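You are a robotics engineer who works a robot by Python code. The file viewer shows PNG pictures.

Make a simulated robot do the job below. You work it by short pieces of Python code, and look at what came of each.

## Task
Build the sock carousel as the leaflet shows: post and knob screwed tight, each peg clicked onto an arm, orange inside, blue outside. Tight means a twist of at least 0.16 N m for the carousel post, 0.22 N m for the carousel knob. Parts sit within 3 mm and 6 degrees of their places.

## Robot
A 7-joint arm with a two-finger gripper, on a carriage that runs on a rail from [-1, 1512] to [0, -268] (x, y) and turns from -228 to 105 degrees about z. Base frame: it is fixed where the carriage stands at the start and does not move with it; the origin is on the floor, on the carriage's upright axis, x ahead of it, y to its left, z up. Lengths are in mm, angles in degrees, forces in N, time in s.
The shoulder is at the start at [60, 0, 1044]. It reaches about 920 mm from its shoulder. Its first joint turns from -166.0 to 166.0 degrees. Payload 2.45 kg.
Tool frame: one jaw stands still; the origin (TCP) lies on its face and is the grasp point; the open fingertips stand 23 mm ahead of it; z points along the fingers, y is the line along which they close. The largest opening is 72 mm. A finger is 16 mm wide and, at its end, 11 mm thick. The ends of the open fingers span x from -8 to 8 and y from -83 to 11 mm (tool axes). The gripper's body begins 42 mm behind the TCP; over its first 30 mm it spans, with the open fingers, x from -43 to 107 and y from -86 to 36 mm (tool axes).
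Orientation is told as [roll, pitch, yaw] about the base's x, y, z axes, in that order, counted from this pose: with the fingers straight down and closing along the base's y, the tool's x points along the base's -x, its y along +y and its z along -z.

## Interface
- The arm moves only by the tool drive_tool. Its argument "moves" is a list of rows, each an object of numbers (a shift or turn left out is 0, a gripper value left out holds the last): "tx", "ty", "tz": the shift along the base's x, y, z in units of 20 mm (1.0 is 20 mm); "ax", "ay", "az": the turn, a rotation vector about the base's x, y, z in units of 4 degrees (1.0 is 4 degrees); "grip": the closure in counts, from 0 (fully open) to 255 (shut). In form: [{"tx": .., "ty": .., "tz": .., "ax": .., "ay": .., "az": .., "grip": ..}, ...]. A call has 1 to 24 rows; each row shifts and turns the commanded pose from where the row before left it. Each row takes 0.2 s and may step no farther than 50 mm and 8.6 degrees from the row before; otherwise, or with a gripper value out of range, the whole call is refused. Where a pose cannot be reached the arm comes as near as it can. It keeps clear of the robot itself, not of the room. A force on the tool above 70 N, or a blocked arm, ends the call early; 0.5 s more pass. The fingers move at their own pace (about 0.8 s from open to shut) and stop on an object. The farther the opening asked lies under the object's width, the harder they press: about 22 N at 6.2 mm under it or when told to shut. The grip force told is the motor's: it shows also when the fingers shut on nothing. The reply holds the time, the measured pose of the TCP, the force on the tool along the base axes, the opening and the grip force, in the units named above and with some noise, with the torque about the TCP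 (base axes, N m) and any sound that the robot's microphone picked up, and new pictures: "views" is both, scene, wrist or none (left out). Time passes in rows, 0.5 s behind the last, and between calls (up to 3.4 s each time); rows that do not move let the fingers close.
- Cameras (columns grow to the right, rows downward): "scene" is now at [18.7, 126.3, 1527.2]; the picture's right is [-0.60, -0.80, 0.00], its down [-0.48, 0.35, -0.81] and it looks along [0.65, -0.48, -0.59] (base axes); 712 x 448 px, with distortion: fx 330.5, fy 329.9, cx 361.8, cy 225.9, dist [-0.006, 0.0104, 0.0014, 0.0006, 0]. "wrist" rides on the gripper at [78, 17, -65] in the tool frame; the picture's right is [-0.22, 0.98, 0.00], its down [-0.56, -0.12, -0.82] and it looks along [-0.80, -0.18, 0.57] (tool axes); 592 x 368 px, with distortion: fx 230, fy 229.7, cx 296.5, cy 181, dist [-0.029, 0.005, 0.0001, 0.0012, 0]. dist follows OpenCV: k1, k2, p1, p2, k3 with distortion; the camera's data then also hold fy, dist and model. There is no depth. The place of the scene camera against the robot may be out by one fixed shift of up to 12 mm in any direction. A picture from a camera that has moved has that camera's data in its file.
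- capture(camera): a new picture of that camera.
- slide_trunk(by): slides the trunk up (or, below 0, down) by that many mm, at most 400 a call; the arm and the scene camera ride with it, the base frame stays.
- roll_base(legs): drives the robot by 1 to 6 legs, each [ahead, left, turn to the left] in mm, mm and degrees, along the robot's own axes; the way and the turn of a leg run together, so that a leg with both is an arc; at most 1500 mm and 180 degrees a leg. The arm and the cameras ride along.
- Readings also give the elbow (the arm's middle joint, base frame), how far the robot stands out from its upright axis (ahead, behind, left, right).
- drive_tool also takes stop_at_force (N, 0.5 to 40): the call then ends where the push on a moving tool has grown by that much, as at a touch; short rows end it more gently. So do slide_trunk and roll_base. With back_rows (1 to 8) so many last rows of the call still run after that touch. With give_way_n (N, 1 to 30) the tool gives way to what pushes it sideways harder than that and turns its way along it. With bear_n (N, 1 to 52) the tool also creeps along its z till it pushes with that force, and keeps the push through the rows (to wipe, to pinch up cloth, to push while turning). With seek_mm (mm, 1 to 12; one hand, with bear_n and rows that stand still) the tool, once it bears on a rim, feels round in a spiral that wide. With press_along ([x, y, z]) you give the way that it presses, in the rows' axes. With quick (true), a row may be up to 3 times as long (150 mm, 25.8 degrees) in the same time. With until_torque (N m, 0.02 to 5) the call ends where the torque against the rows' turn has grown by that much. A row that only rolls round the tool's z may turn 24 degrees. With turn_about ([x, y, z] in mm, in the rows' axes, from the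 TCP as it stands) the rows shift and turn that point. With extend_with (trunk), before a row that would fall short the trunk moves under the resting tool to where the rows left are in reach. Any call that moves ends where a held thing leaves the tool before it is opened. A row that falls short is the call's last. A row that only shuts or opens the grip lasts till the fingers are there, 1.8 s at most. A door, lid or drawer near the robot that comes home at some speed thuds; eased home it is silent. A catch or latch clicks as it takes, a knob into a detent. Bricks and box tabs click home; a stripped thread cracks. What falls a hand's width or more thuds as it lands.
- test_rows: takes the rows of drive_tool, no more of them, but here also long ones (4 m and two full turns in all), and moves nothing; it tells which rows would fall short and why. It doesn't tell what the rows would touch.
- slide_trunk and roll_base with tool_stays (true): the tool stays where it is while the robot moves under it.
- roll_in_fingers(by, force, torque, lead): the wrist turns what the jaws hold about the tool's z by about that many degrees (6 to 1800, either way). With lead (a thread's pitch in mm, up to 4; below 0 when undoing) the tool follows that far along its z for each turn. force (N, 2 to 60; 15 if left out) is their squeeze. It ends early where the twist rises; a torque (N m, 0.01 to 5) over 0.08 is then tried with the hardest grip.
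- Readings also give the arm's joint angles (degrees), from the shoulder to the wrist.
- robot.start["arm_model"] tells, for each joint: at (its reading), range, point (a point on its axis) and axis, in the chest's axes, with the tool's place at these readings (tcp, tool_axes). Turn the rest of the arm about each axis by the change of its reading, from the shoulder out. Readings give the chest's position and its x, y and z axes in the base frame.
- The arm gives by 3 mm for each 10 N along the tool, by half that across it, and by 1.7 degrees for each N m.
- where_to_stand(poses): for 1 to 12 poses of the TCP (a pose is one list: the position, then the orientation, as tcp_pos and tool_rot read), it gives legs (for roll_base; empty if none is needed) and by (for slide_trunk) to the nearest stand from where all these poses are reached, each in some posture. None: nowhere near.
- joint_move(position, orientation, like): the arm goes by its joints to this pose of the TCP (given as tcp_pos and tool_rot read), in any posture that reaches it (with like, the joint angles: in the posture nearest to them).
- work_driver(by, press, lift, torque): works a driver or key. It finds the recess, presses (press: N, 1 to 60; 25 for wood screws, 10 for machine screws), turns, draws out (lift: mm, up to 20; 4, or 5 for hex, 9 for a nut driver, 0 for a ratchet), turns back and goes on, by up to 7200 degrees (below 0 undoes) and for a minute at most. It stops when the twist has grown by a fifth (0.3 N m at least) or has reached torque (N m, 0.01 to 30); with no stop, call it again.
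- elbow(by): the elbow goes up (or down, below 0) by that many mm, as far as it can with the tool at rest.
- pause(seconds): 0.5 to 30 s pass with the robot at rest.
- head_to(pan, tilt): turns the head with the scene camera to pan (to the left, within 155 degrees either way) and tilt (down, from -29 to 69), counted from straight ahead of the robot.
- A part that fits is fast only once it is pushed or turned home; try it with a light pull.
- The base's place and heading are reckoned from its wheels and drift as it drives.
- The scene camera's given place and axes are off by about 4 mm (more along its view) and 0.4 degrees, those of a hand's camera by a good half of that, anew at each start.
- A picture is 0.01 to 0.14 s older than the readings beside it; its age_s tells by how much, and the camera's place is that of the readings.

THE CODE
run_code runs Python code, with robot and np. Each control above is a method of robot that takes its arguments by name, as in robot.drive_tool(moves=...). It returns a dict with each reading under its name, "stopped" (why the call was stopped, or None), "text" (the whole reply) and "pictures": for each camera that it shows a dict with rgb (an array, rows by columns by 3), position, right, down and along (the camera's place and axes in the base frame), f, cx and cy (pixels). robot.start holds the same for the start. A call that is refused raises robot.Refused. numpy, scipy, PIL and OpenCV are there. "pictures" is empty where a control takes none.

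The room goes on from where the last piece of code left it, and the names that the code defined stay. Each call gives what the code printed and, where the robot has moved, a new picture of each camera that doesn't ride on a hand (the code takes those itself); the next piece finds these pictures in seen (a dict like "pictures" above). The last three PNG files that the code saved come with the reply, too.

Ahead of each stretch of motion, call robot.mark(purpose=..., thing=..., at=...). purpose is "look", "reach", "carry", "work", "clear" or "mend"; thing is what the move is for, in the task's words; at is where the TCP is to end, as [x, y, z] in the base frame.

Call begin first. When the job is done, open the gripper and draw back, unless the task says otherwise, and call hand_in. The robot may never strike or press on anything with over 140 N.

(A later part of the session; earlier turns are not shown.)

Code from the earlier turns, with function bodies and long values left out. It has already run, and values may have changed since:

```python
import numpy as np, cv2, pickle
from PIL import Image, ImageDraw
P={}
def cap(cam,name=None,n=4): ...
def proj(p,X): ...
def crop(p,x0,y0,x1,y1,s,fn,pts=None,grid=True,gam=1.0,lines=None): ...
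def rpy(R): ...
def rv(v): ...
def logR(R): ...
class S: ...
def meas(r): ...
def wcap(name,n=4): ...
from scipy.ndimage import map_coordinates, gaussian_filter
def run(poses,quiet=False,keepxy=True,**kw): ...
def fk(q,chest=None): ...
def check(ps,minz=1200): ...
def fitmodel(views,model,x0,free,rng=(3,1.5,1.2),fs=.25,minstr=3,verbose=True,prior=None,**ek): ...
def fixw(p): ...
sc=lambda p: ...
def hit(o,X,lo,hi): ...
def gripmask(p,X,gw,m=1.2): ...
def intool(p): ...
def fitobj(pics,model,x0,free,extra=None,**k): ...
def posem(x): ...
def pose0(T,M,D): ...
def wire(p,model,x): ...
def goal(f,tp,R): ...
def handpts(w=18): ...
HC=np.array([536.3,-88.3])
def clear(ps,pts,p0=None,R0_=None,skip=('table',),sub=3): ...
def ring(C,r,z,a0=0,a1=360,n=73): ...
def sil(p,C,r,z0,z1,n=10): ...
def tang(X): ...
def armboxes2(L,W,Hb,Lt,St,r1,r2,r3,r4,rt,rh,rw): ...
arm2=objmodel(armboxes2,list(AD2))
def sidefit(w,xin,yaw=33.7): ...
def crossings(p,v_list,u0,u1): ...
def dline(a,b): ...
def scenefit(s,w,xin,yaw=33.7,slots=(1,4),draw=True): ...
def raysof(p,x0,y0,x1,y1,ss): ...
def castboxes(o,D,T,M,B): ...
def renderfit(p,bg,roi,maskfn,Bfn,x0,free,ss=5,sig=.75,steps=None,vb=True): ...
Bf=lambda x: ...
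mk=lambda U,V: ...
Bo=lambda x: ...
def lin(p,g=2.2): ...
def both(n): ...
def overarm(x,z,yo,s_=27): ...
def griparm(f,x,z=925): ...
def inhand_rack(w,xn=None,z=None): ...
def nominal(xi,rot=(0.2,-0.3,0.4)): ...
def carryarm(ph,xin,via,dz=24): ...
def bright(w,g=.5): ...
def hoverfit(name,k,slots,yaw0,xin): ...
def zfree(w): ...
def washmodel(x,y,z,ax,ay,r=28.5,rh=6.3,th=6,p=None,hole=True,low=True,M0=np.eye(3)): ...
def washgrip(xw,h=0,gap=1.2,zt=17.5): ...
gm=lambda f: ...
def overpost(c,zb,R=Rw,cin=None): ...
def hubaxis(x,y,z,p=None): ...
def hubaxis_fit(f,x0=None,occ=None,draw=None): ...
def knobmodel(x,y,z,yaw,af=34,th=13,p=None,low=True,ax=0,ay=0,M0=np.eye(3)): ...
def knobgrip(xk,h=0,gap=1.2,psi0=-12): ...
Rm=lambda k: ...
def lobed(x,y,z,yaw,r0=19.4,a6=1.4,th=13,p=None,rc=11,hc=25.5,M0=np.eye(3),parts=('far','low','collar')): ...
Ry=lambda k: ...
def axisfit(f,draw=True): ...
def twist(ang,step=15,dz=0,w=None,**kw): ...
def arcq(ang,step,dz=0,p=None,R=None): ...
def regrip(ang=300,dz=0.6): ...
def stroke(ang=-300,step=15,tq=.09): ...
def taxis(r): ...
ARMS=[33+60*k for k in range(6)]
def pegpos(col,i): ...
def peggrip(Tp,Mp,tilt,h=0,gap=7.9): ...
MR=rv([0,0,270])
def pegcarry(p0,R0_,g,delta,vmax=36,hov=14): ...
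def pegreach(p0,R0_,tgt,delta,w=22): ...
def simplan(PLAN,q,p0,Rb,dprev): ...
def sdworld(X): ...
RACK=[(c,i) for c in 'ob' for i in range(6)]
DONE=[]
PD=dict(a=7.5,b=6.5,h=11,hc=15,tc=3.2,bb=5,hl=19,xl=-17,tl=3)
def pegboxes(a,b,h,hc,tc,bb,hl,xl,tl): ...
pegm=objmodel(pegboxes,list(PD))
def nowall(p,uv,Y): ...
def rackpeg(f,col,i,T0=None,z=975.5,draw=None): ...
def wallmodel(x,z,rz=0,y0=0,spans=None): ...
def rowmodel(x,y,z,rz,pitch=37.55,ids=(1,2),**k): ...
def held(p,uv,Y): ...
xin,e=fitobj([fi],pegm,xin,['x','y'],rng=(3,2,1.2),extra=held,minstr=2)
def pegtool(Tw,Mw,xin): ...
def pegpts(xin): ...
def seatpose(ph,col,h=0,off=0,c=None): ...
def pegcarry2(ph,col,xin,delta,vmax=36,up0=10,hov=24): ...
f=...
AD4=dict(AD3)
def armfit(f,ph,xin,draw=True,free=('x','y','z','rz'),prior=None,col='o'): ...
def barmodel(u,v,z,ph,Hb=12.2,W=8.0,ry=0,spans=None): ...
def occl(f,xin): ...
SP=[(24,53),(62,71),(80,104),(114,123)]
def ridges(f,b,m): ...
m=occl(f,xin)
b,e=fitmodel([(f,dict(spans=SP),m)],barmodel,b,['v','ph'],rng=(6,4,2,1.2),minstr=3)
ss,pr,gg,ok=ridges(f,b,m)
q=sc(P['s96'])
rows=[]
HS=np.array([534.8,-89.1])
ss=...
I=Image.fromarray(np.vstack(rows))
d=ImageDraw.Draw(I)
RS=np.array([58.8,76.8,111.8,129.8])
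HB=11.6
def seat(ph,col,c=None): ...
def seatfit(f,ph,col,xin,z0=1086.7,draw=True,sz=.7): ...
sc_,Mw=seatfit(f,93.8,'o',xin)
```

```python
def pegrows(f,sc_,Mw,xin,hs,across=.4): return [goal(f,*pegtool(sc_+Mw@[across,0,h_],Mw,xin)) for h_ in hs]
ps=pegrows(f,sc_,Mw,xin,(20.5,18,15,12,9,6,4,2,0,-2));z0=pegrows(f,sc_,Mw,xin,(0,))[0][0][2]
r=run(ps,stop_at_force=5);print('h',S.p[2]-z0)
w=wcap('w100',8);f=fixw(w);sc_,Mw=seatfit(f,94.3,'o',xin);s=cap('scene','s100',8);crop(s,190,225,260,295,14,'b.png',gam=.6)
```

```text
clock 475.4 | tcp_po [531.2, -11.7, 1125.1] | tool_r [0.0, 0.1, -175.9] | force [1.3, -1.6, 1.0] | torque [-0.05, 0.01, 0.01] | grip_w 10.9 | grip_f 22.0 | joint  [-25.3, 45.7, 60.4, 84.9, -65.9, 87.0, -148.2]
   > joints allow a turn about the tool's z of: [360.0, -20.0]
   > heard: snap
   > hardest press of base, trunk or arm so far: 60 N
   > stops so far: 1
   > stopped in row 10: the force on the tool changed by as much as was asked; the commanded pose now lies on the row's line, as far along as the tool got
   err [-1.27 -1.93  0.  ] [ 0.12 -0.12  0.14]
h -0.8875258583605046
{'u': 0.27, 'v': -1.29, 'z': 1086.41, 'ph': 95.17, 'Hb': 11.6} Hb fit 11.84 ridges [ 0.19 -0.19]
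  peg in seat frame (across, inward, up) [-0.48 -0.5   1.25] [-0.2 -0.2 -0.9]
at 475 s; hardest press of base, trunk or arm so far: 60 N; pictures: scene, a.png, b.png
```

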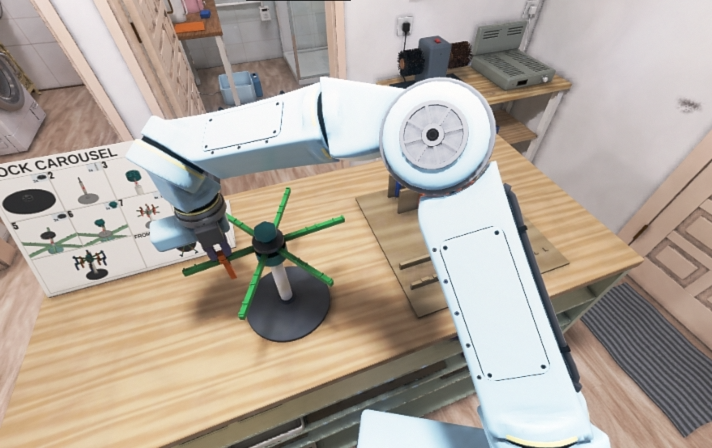

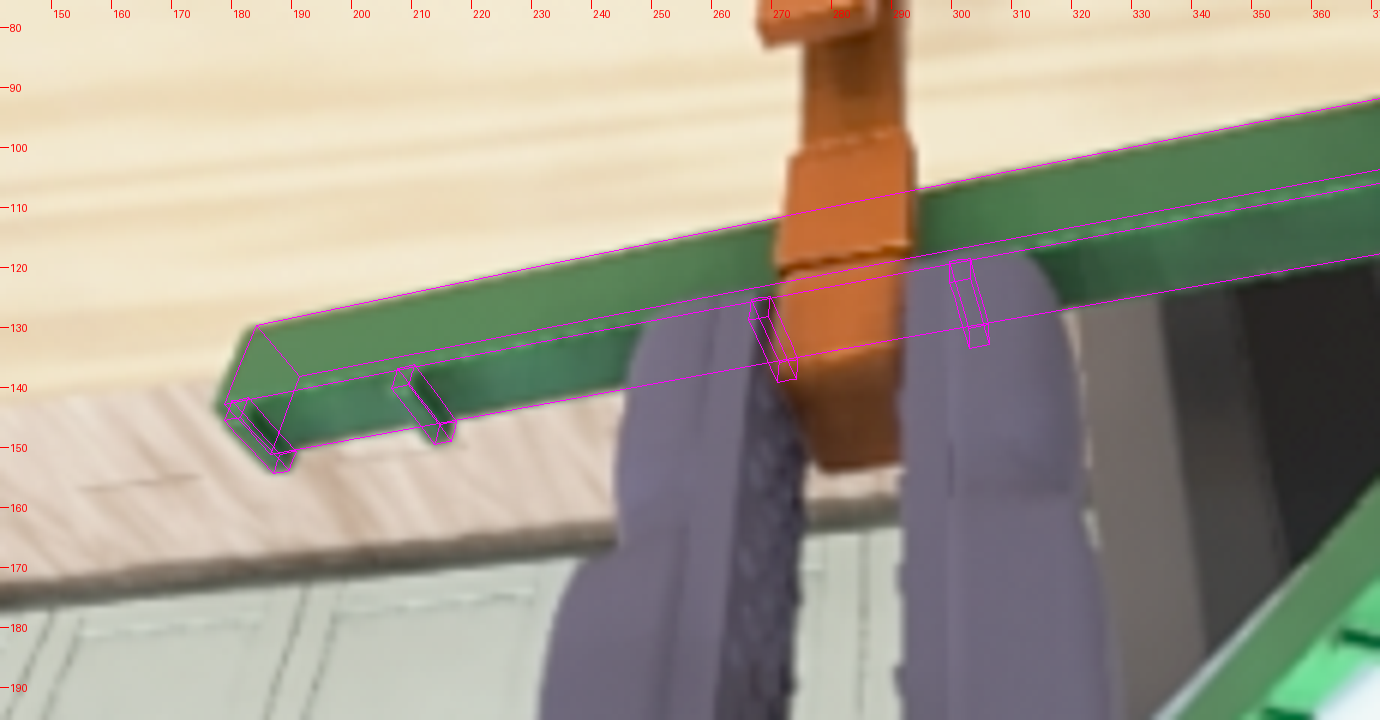

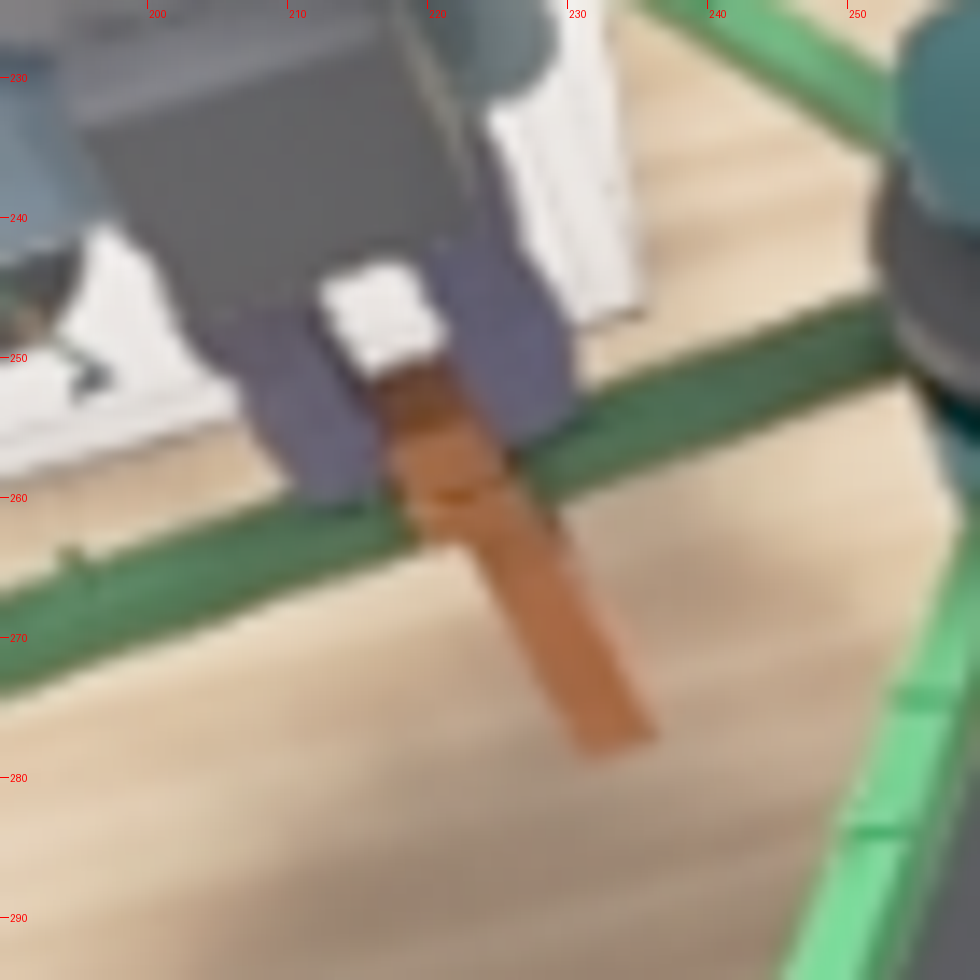

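```python
robot.mark(purpose='work',thing='orange peg',at=[float(v) for v in S.p])
zs=S.p[2]
r=run([(S.p+[0,0,z_],S.R) for z_ in (.8,1.5,2.2)]+[(S.p+[0,0,2.2],S.R)]*2);print(S.p[2]-zs)
w=wcap('w101',8);f=fixw(w);sc_,Mw=seatfit(f,95,'o',xin)
```

```text
clock 476.4 | tcp_po [532.8, -10.8, 1128.1] | tool_r [0.0, 0.1, -175.9] | force [-0.2, -1.4, 0.3] | torque [-0.04, -0.03, 0.0] | grip_w 10.9 | grip_f 21.6 | joint  [-25.4, 45.5, 60.4, 84.8, -65.8, 87.1, -148.3]
   > mean force: [0.37, -1.38, -0.17]
   > joints allow a turn about the tool's z of: [360.0, -20.0]
   > heard: pop
   > hardest press of base, trunk or arm so far: 60 N
   > stops so far: 1
   err [ 0.33 -1.03  0.8 ] [ 0.12 -0.12  0.14]
2.2000000000000455
{'u': -0.37, 'v': -2.27, 'z': 1086.57, 'ph': 95.47, 'Hb': 11.6} Hb fit 11.9 ridges [ 0.09 -0.09]
  peg in seat frame (across, inward, up) [-0.75 -0.99  3.77] [-0.2 -0.1 -1.2]
at 476 s; hardest press of base, trunk or arm so far: 60 N; pictures: scene, a.png
```

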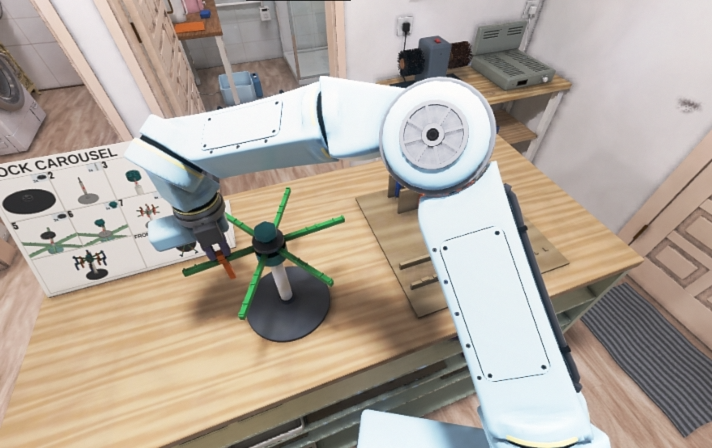

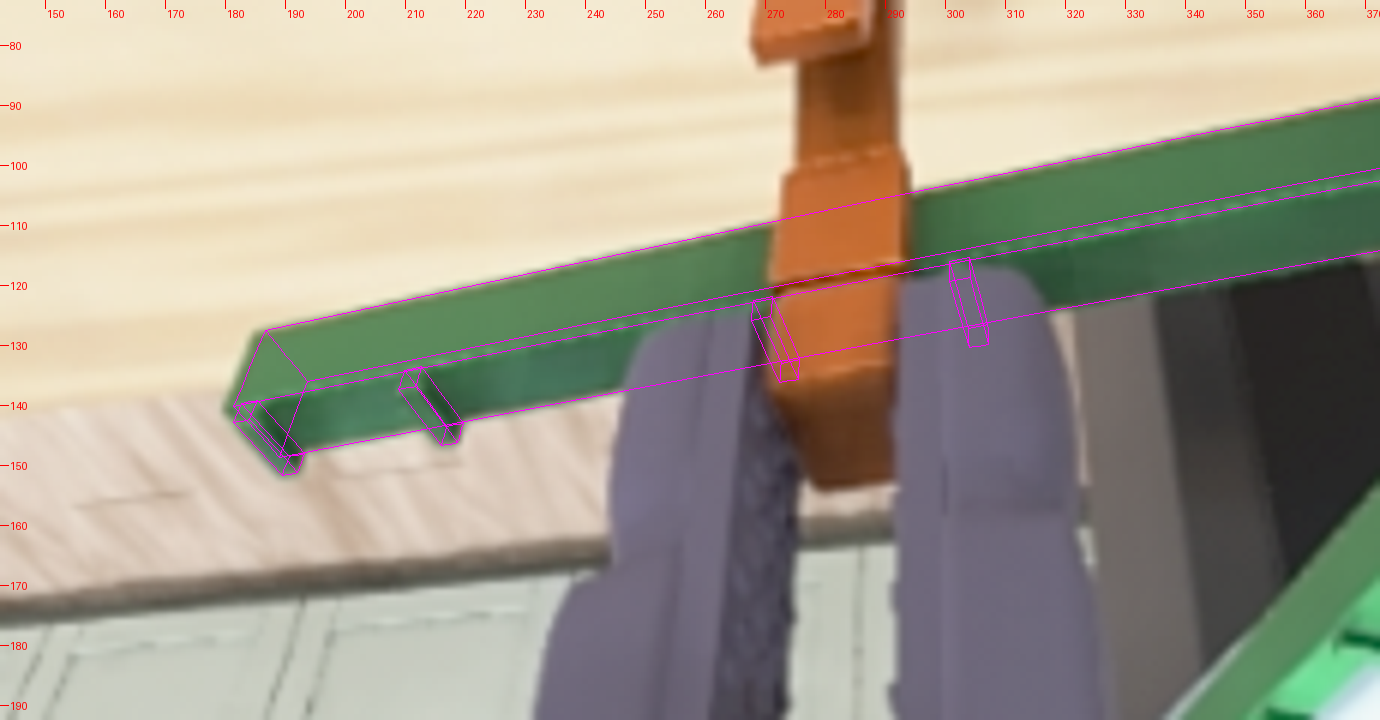

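```python
robot.mark(purpose='work',thing='orange peg',at=[float(v) for v in pegrows(f,sc_,Mw,xin,(0,))[0][0]])
ps=pegrows(f,sc_,Mw,xin,(11,),across=-.3);r=run(ps,quiet=True)
ps=[(ps[0][0]-[0,0,11-h_],ps[0][1]) for h_ in (7,4,2,.5,-1,-2.5,-4,-5)];z0=ps[0][0][2]-7
r=run(ps,stop_at_force=10);print('h',S.p[2]-z0)
w=wcap('w102',8);f=fixw(w);sc_,Mw=seatfit(f,95,'o',xin)
fi=intool(w);fi['gw']=w['gw'];xi2,e=fitobj([fi],pegm,xin,['x','y','ry'],rng=(2,1.5,1.2),extra=held,minstr=2)
```

```text
clock 479.1 | tcp_po [532.4, -12.0, 1125.3] | tool_r [0.2, 0.3, -174.5] | force [0.0, -0.7, 3.1] | torque [0.02, 0.02, -0.01] | grip_w 10.9 | grip_f 22.0 | joint  [-25.6, 45.5, 60.0, 85.1, -66.0, 86.7, -149.3]
   > joints allow a turn about the tool's z of: [360.0, -20.0]
   > heard: snap
   > hardest press of base, trunk or arm so far: 60 N
   > stops so far: 1
   > stopped in row 8: the force on the tool changed by as much as was asked; the commanded pose now lies on the row's line, as far along as the tool got
   err [ 0.23 -1.28  0.  ] [ 0.09 -0.19  0.32]
h 1.7534500916372053
{'u': -1.64, 'v': -2.45, 'z': 1086.25, 'ph': 95.31, 'Hb': 11.6} Hb fit 11.93 ridges [ 0.3 -0.3]
  peg in seat frame (across, inward, up) [-0.36 -0.96  0.92] [0.3 0.2 0.3]
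{'x': -0.25, 'y': -4.91, 'ry': -2.85} med 0.32 n 51
at 479 s; hardest press of base, trunk or arm so far: 60 N; pictures: scene, a.png
```

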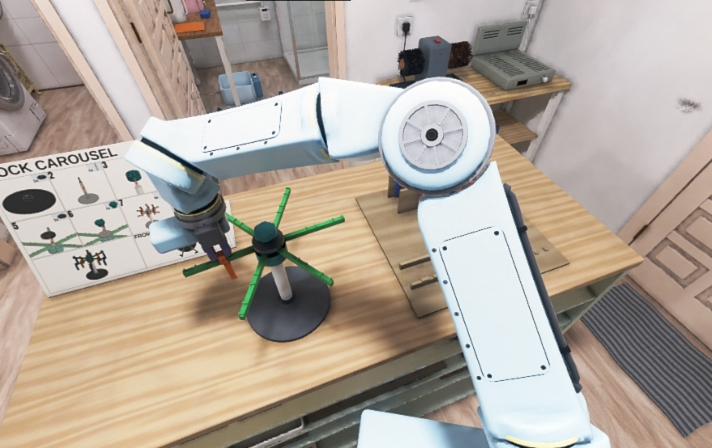

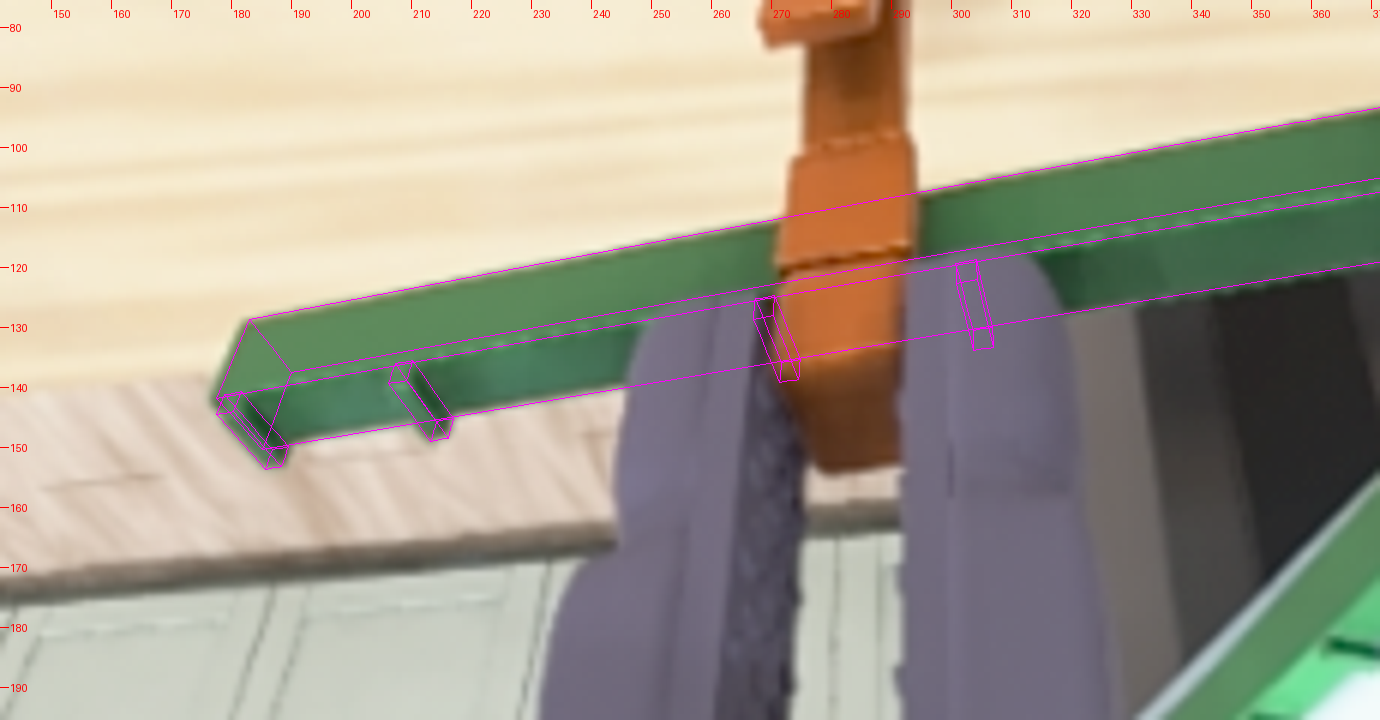

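```python
def heard(r): return [l[7:] for l in r['text'].split('\n') if l.startswith('heard')]
def meanF(r):
    for l in r['text'].split('\n'):
        if l.startswith('mean force'): return np.array(eval(l.split(':')[1]))
    return np.array(r['force'])
for dz in (.8,.5,.4,.3):
    r=run([(S.p+[0,0,dz],S.R)]*3,quiet=True);F=meanF(r);print(dz,F,heard(r))
    if F[2]<-1.2 or heard(r): break
```

```text
0.8 [-0.86 -2.61  1.01] []
0.5 [-0.14 -1.29 -1.92] []
at 481 s; hardest press of base, trunk or arm so far: 60 N; pictures: scene
```

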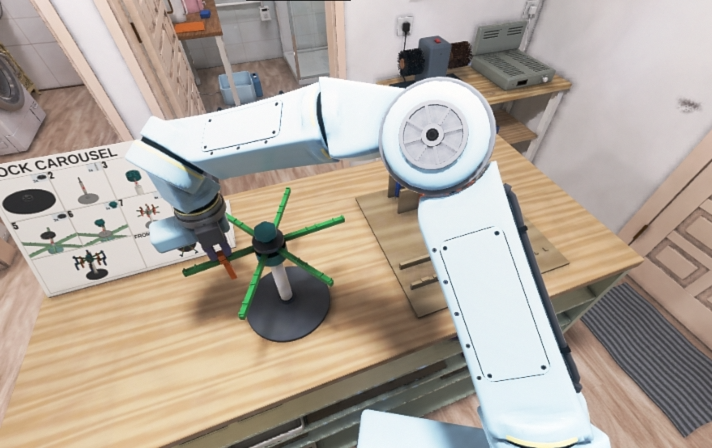

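```python
def Zavg(w): return np.mean([fixw(w)['t'][2],fk(w['q'])[0][2],w['tcp'][0][2]])
ZW=Zavg(P['w97'])-26.4;ZB=(Zavg(P['w100'])+Zavg(P['w102']))/2-26.4+.4;print(ZW,ZB,[Zavg(P[n])-P[n]['cmd'][0][2] for n in ('w96','w97','w99')])
ROT=[1.5]   # present turn of the carousel against the nominal azimuths
def seat(ph,col,c=None): M=rv([0,0,ph+ROT[0]]);return np.r_[HC if c is None else c,1098.3]+M@[81 if col=='o' else 134,0,0],M
def pegpos(col,i): return np.array([699.3+.1*i,-461.2-37.8*i,975.6]) if col=='o' else np.array([768.5+.2*i,-460.3-38*i,975.6])
def go_next(col,i,tilt,dprev,prevcol):
    hv=peggrip(pegpos(col,i),MR,tilt,h=22,gap=7.6);p1=S.p+S.R[:,1]*2+[0,0,4]
    ps0=[(S.p,S.R,20),(p1,S.R)];ps=ps0+pegreach(p1,S.R,hv,dprev,w=20)
    ok=check(ps,1150);c1=clear(ps[3:],handpts(20),*ps[2][:2])
    if not(ok and c1>3): return None
    robot.mark(purpose='clear',thing={'o':'orange peg','b':'blue peg'}[prevcol],at=[float(v) for v in ps[3][0]])
    r=run(ps[:1],quiet=True);print('released',r['grip_width'],r['force'],heard(r))
    robot.mark(purpose='reach',thing={'o':'orange peg','b':'blue peg'}[col],at=[float(v) for v in hv[0]-[0,0,22]])
    r=run(ps[1:],quiet=True);print(r['stopped'],heard(r),r['joint angles']);return r
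DONE.append(('o',93))
r=go_next('o',1,0,-185.5,'o')
w=wcap('po1',8);f=fixw(w);xp=rackpeg(f,'o',1,z=ZW+f['t'][2]-Zavg(w),draw=(190,30,380,200,6));s=cap('scene','so1',8);crop(s,170,170,370,330,6,'b.png')
```

```text
975.653376209661 1099.2542960897656 [np.float64(-0.8346484372771101), np.float64(-1.4399891929787145), np.float64(-1.9574305335152076)]
rows 27 end q [ -2.  59.  24.  55. -46.  83. -30.] | margins [138.  59.  87.  53.  98.  70.  20.] | min|j6| 83.0 | elbow z 1284.0 | err 0.0
clear {'hub': (44.9, 0), 'knob': (29.8, 2), 'wallo': (25.8, 23), 'pego1': (13.7, 23), 'pego2': (14.4, 23), 'pego3': (44.4, 23), 'arm93': (36.2, 0), 'ono93': (26.0, 0)}
released 19.9 [0.4, -1.1, -1.3] []
None [] [-1.8, 59.1, 24.6, 55.3, -46.1, 82.5, -29.6]
{'x': 700.52, 'y': -499.47} med 0.18 n 68
at 487 s; hardest press of base, trunk or arm so far: 60 N; pictures: scene, a.png, b.png
```

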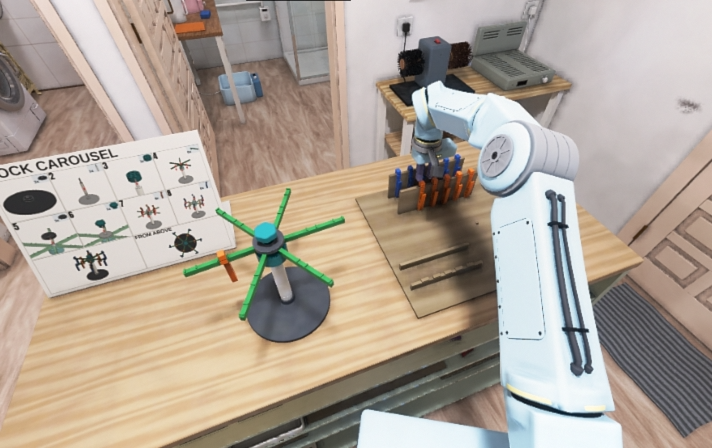

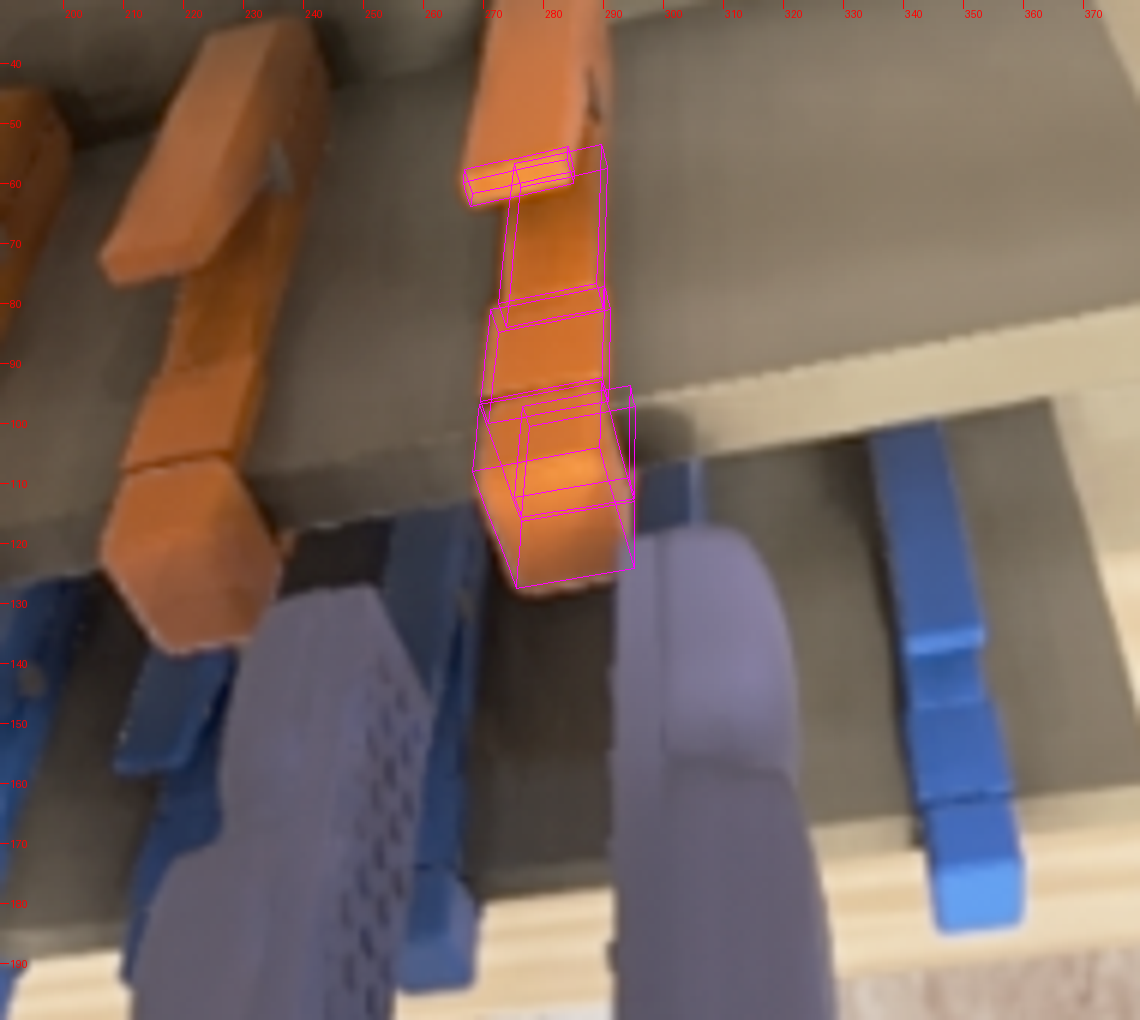

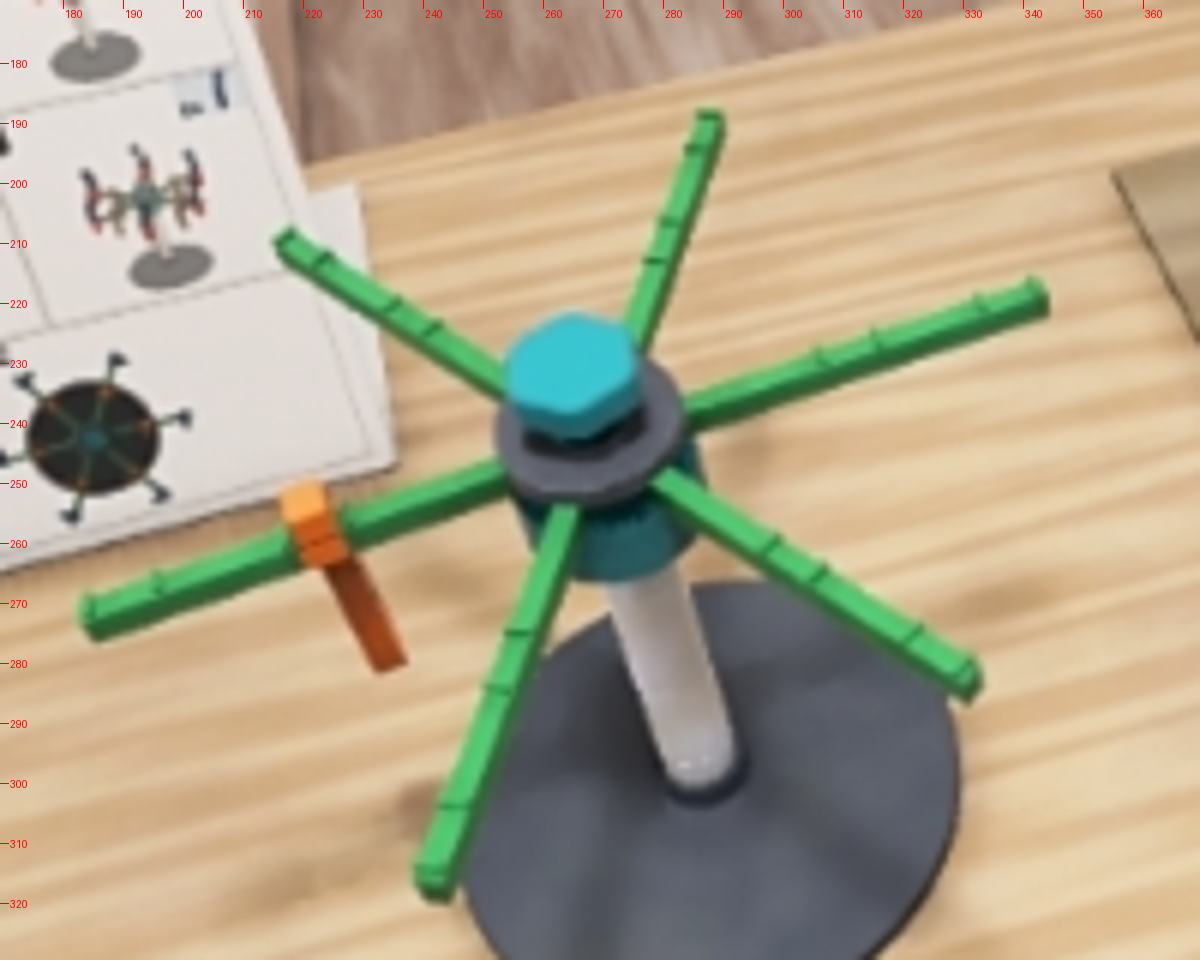

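```python
Tp=posem(xp)[0];print(f['t'],Zavg(w),Tp,peggrip(Tp,MR,0,gap=6.9)[0]-f['t'])
def pick(col,i,tilt,f,Tp,hs=(14,7,2,0)):
    ps=[goal(f,*peggrip(Tp,MR,tilt,h=h,gap=6.9)) for h in hs]
    r=run(ps,quiet=True,stop_at_force=4);print(r['stopped'],r['force'],heard(r))
    if r['stopped']: return None
    r=run([(S.p,S.R,0)],quiet=True);print('closed',r['grip_width'],r['force'],r['torque'] if 'torque' in r else '',heard(r));return r
r=pick('o',1,0,f,Tp)
f0=f;w=wcap('po1g',8);f=fixw(w);fi=intool(w);fi['gw']=w['gw'];f['gw']=w['gw']
Mt=f['R'].T;xin=pose0(Mt@(Tp-f['t']),Mt,PD);print(posem(xin)[0])
xin,e=fitobj([fi],pegm,xin,['x','y'],extra=held,minstr=2);print(posem(xin)[0])
crop(fi,190,60,380,230,6,'a.png',gam=.7,lines=wire(fi,pegm,xin))
```

```text
[ 699.69 -492.12 1023.48] 1023.3872395215129 [ 700.52 -499.47  975.75] [  0.83  -0.45 -21.53]
None [-0.1, -0.1, -0.3] []
closed 10.8 [-1.6, 0.6, -0.3] [0.01, 0.01, -0.01] []
[ 1.12 -6.37 26.05]
{'x': 0.04, 'y': -5.28} med 0.36 n 58
[ 0.04 -5.28 26.05]
at 489 s; hardest press of base, trunk or arm so far: 60 N; pictures: scene, a.png
```

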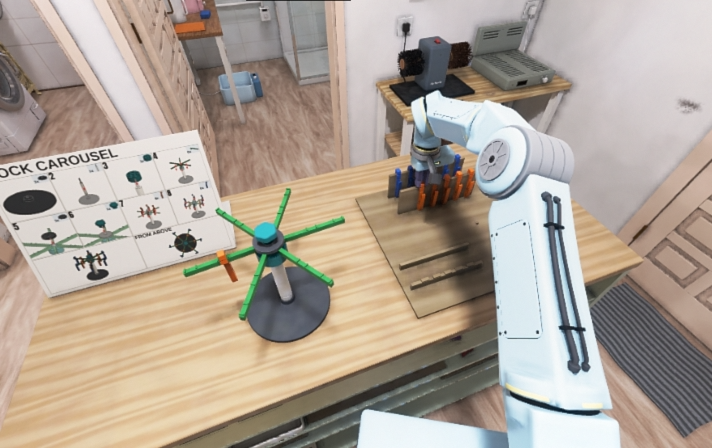

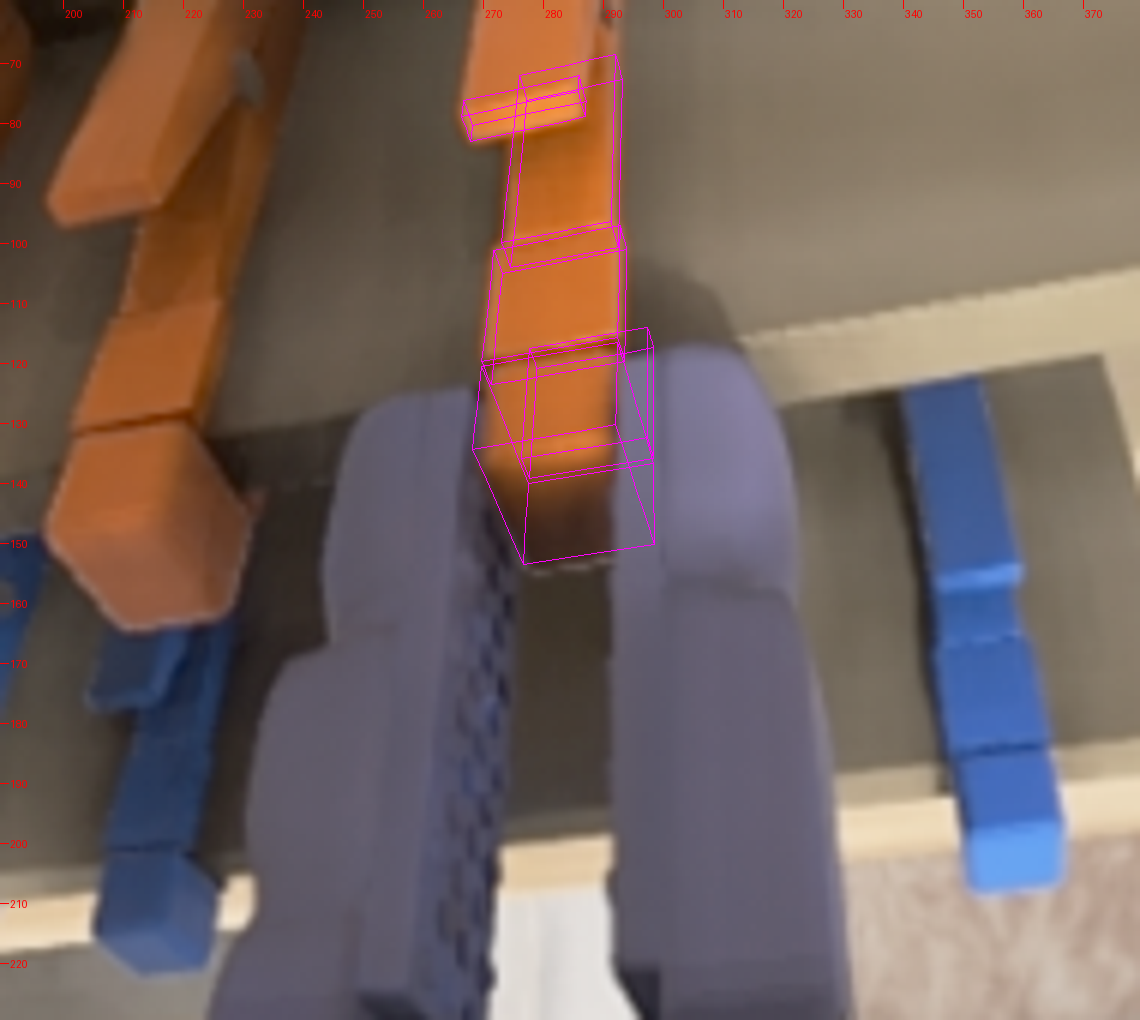

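```python
def carryplan(ph,col,i,xin,delta,lift=20):
    p0,Rb=S.p.copy(),S.R.copy();S.p=p0+[0,0,lift]
    ps,g=pegcarry2(ph,col,xin,delta);S.p=p0
    pre=[(p0+[0,0,4],Rb),(p0+[0,0,11],Rb),(p0+[0,0,lift],Rb)]
    R_=list(RACK)
    if (col,i) in RACK: RACK.remove((col,i))
    ok=check(pre+ps,1150);c1=clear(ps,handpts(11),*pre[-1][:2]);c2=clear(ps[1:],pegpts(xin),*ps[0][:2]);RACK[:]=R_
    return pre,ps,g,ok and c1>2 and c2>2
ROT[0]=1.0
pre,ps,g,ok=carryplan(153,'o',1,xin,-116);print(ok,g[0],rpy(g[1]))
```

```text
rows 25 end q [-48.  23.  14. 100. -25.  69. 133.] | margins [115.  58. 123.  47. 118.  66.  39.] | min|j6| 69.0 | elbow z 1277.0 | err 0.0
clear {'hub': (39.3, 21), 'knob': (41.7, 21), 'wallo': (29.9, 0), 'pego2': (22.1, 0), 'arm153': (25.8, 21)}
clear {'hub': (36.5, 16), 'knob': (12.1, 15), 'wallo': (4.1, 0), 'pego2': (30.0, 0), 'arm153': (2.3, 20), 'arm213': (43.2, 15), 'arm273': (43.7, 11), 'ono93': (43.6, 18)}
True [ 469.83  -52.08 1148.33] [  -0.2     0.07 -116.14]
at 489 s; hardest press of base, trunk or arm so far: 60 N; pictures: none, as the robot has not moved
```

```python
NAME={'o':'orange peg','b':'blue peg'}
def carry(ph,col,i,xin,pre,ps):
    robot.mark(purpose='carry',thing=NAME[col],at=[float(v) for v in pegtool(*seatpose(ph,col,0,0),xin)[0]])
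    r=run(pre+ps,quiet=True);RACK.remove((col,i));print(r['stopped'],r['grip_width'],r['force'],heard(r),r['joint angles']);return r
r=carry(153,'o',1,xin,pre,ps)
w=wcap('so1',8);f=fixw(w);f['gw']=w['gw'];fi=intool(w);fi['gw']=w['gw']
x2,e=fitobj([fi],pegm,xin,['x','y'],extra=held,minstr=2);print(posem(x2)[0])
sc_,Mw=seatfit(f,154,'o',xin)
```

```text
None 10.8 [-0.4, 0.0, 0.7] [] [-47.9, 22.2, 14.2, 99.9, -24.9, 69.2, 132.3]
{'x': -0.18, 'y': -5.42} med 0.32 n 58
[-0.18 -5.42 26.05]
{'u': -0.79, 'v': -2.08, 'z': 1086.81, 'ph': 154.09, 'Hb': 11.6} Hb fit 11.84 ridges [-0.02 -0.02  0.04]
  peg in seat frame (across, inward, up) [ 0.31 -0.45 22.74] [-0.1  0.  -0. ]
at 495 s; hardest press of base, trunk or arm so far: 60 N; pictures: scene, a.png
```

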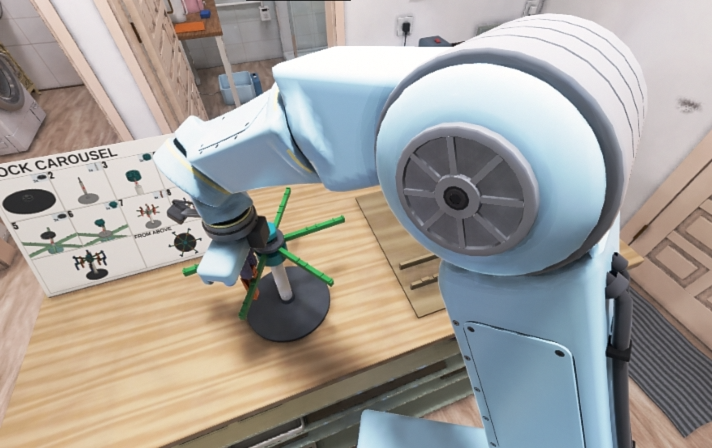

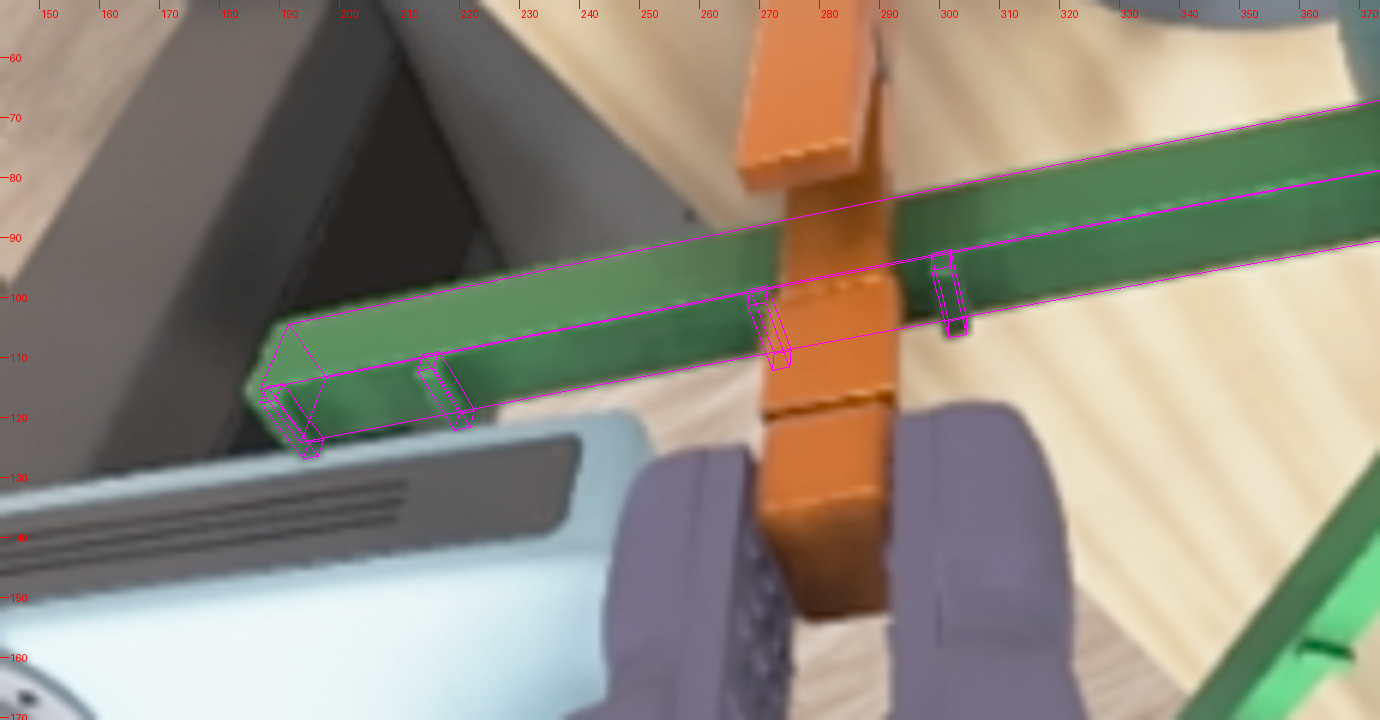

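```python
xin=x2
def press(f,sc_,Mw,xin,col,hs=(20,17,14,11,8,5,2,0,-2,-4),F=8):
    ps=pegrows(f,sc_,Mw,xin,hs,across=0)
    r=run(ps,quiet=True,stop_at_force=F);print(r['stopped'],r['force'],heard(r),'h',(S.p-pegrows(f,sc_,Mw,xin,(0,),0)[0][0]).round(2) if 0 else '');return r
z_goal=pegrows(f,sc_,Mw,xin,(0,),across=0)[0][0]
r=press(f,sc_,Mw,xin,'o');print(S.p-z_goal,meas(r)[0]-z_goal);print(r['text'])
w=wcap('so1b',8);f2=fixw(w);f2['gw']=w['gw'];crop(f2,190,50,380,200,6,'a.png',gam=.7)
```

```text
None [-0.1, -0.5, 6.4] ['snap'] h 
[ 0.  0. -4.] [ 0.05 -0.18 -1.6 ]
clock: 497.3
tcp_pos: [470.6, -52.0, 1124.0]
tool_rot: [-0.1, 0.1, -116.0]
force: [-0.1, -0.5, 6.4]
torque: [-0.07, 0.03, -0.01]
grip_width: 10.8
grip_force: 21.6
joint angles: [-48.4, 23.8, 13.8, 102.0, -24.0, 64.5, 134.5]
elbow: [236.8, -218.6, 1458.7]
joints allow a turn about the tool's z of: [100.0, -330.0]
trunk travel left (down, up): [-587.0, 3.0]
robot x, y, heading: [1.2, -263.3, -29.0]
stands out: [375.0, 1064.0, 1800.0, 245.0]
chest position: [-0.2, -265.4, 1103.9]
chest axes: [[0.8765, -0.4814, 0.0002], [0.4814, 0.8765, 0.0003], [-0.0003, -0.0001, 1.0]]
head pan, tilt: [8.1, 48.0]
heard: snap
hardest press of base, trunk or arm so far: 60 N
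stops so far: 1
at 497 s; hardest press of base, trunk or arm so far: 60 N; pictures: scene, a.png
```

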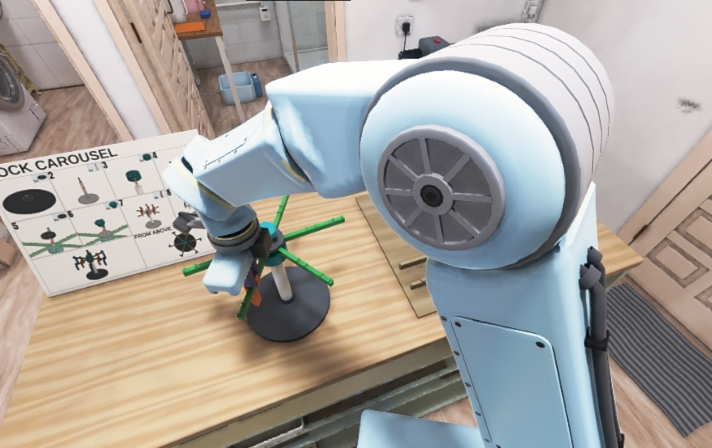

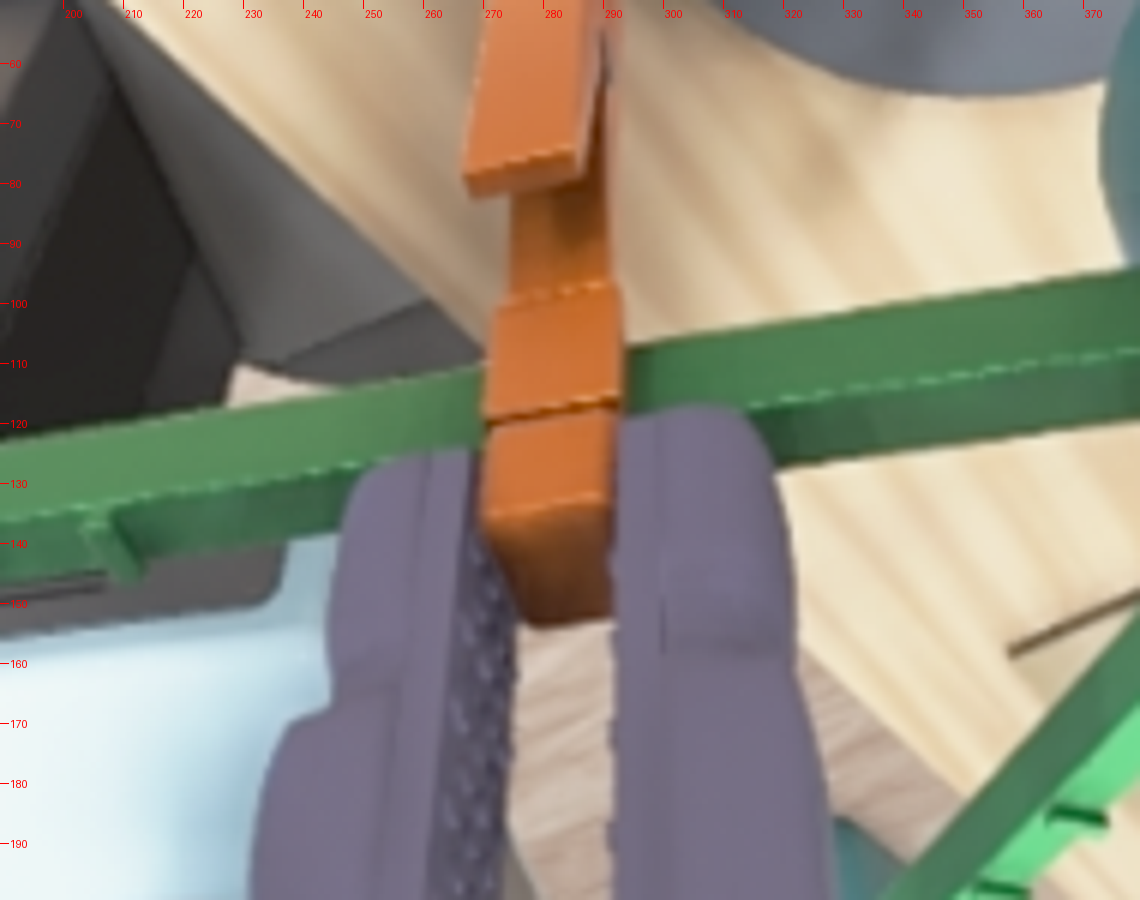

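```python
def pull(col,F0,target=-1.4,k=3.0):
    """ease off from a press of F0 and pull lightly"""
    robot.mark(purpose='work',thing=NAME[col],at=[float(v) for v in S.p+[0,0,(F0-target)/k]])
    F=F0;tot=0
    for it in range(4):
        d=(F-target)/k if it==0 else min(1.0,max(.3,(F-target)/k));p=S.p+[0,0,d];tot+=d
        r=run([(p,S.R)]*4,quiet=True);F=meanF(r)[2];print('  up',round(tot,2),'F',meanF(r),heard(r))
        if heard(r): return False
        if F<-1.0: return True
    return False
print(pull('o',6.4))
```

```text
up 2.6 F [ 0.11 -0.14  3.1 ] []
  up 3.6 F [-0.02  0.18  1.26] []
  up 4.49 F [ 0.35 -0.24 -1.14] []
True
at 500 s; hardest press of base, trunk or arm so far: 60 N; pictures: scene
```

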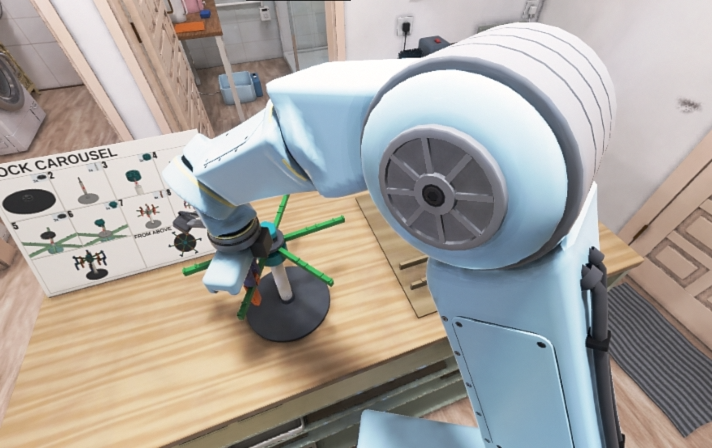

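```python
DONE.append(('o',153))
r=go_next('o',2,0,116,'o')
w=wcap('po2',8);f=fixw(w);f['gw']=w['gw'];xp=rackpeg(f,'o',2,z=ZW+f['t'][2]-Zavg(w),draw=(190,30,380,200,6));Tp=posem(xp)[0];print(Tp,peggrip(Tp,MR,0,gap=6.9)[0]-f['t'])
```

```text
rows 19 end q [  0.  61.  24.  50. -47.  86. -35.] | margins [115.  57. 123.  45. 117.  75.  37.] | min|j6| 65.0 | elbow z 1268.0 | err 0.0
clear {'hub': (42.5, 0), 'knob': (30.0, 1), 'wallo': (25.8, 15), 'pego2': (13.7, 15), 'pego3': (14.4, 15), 'pego4': (44.4, 15), 'arm153': (36.7, 0), 'ono153': (26.6, 0)}
released 20.0 [2.1, -0.5, -0.1] []
None [] [-0.3, 61.3, 22.9, 49.3, -45.8, 86.3, -36.2]
{'x': 700.89, 'y': -537.1} med 0.18 n 69
[ 700.89 -537.1   975.5 ] [  0.09   0.45 -22.  ]
at 505 s; hardest press of base, trunk or arm so far: 60 N; pictures: scene, a.png
```

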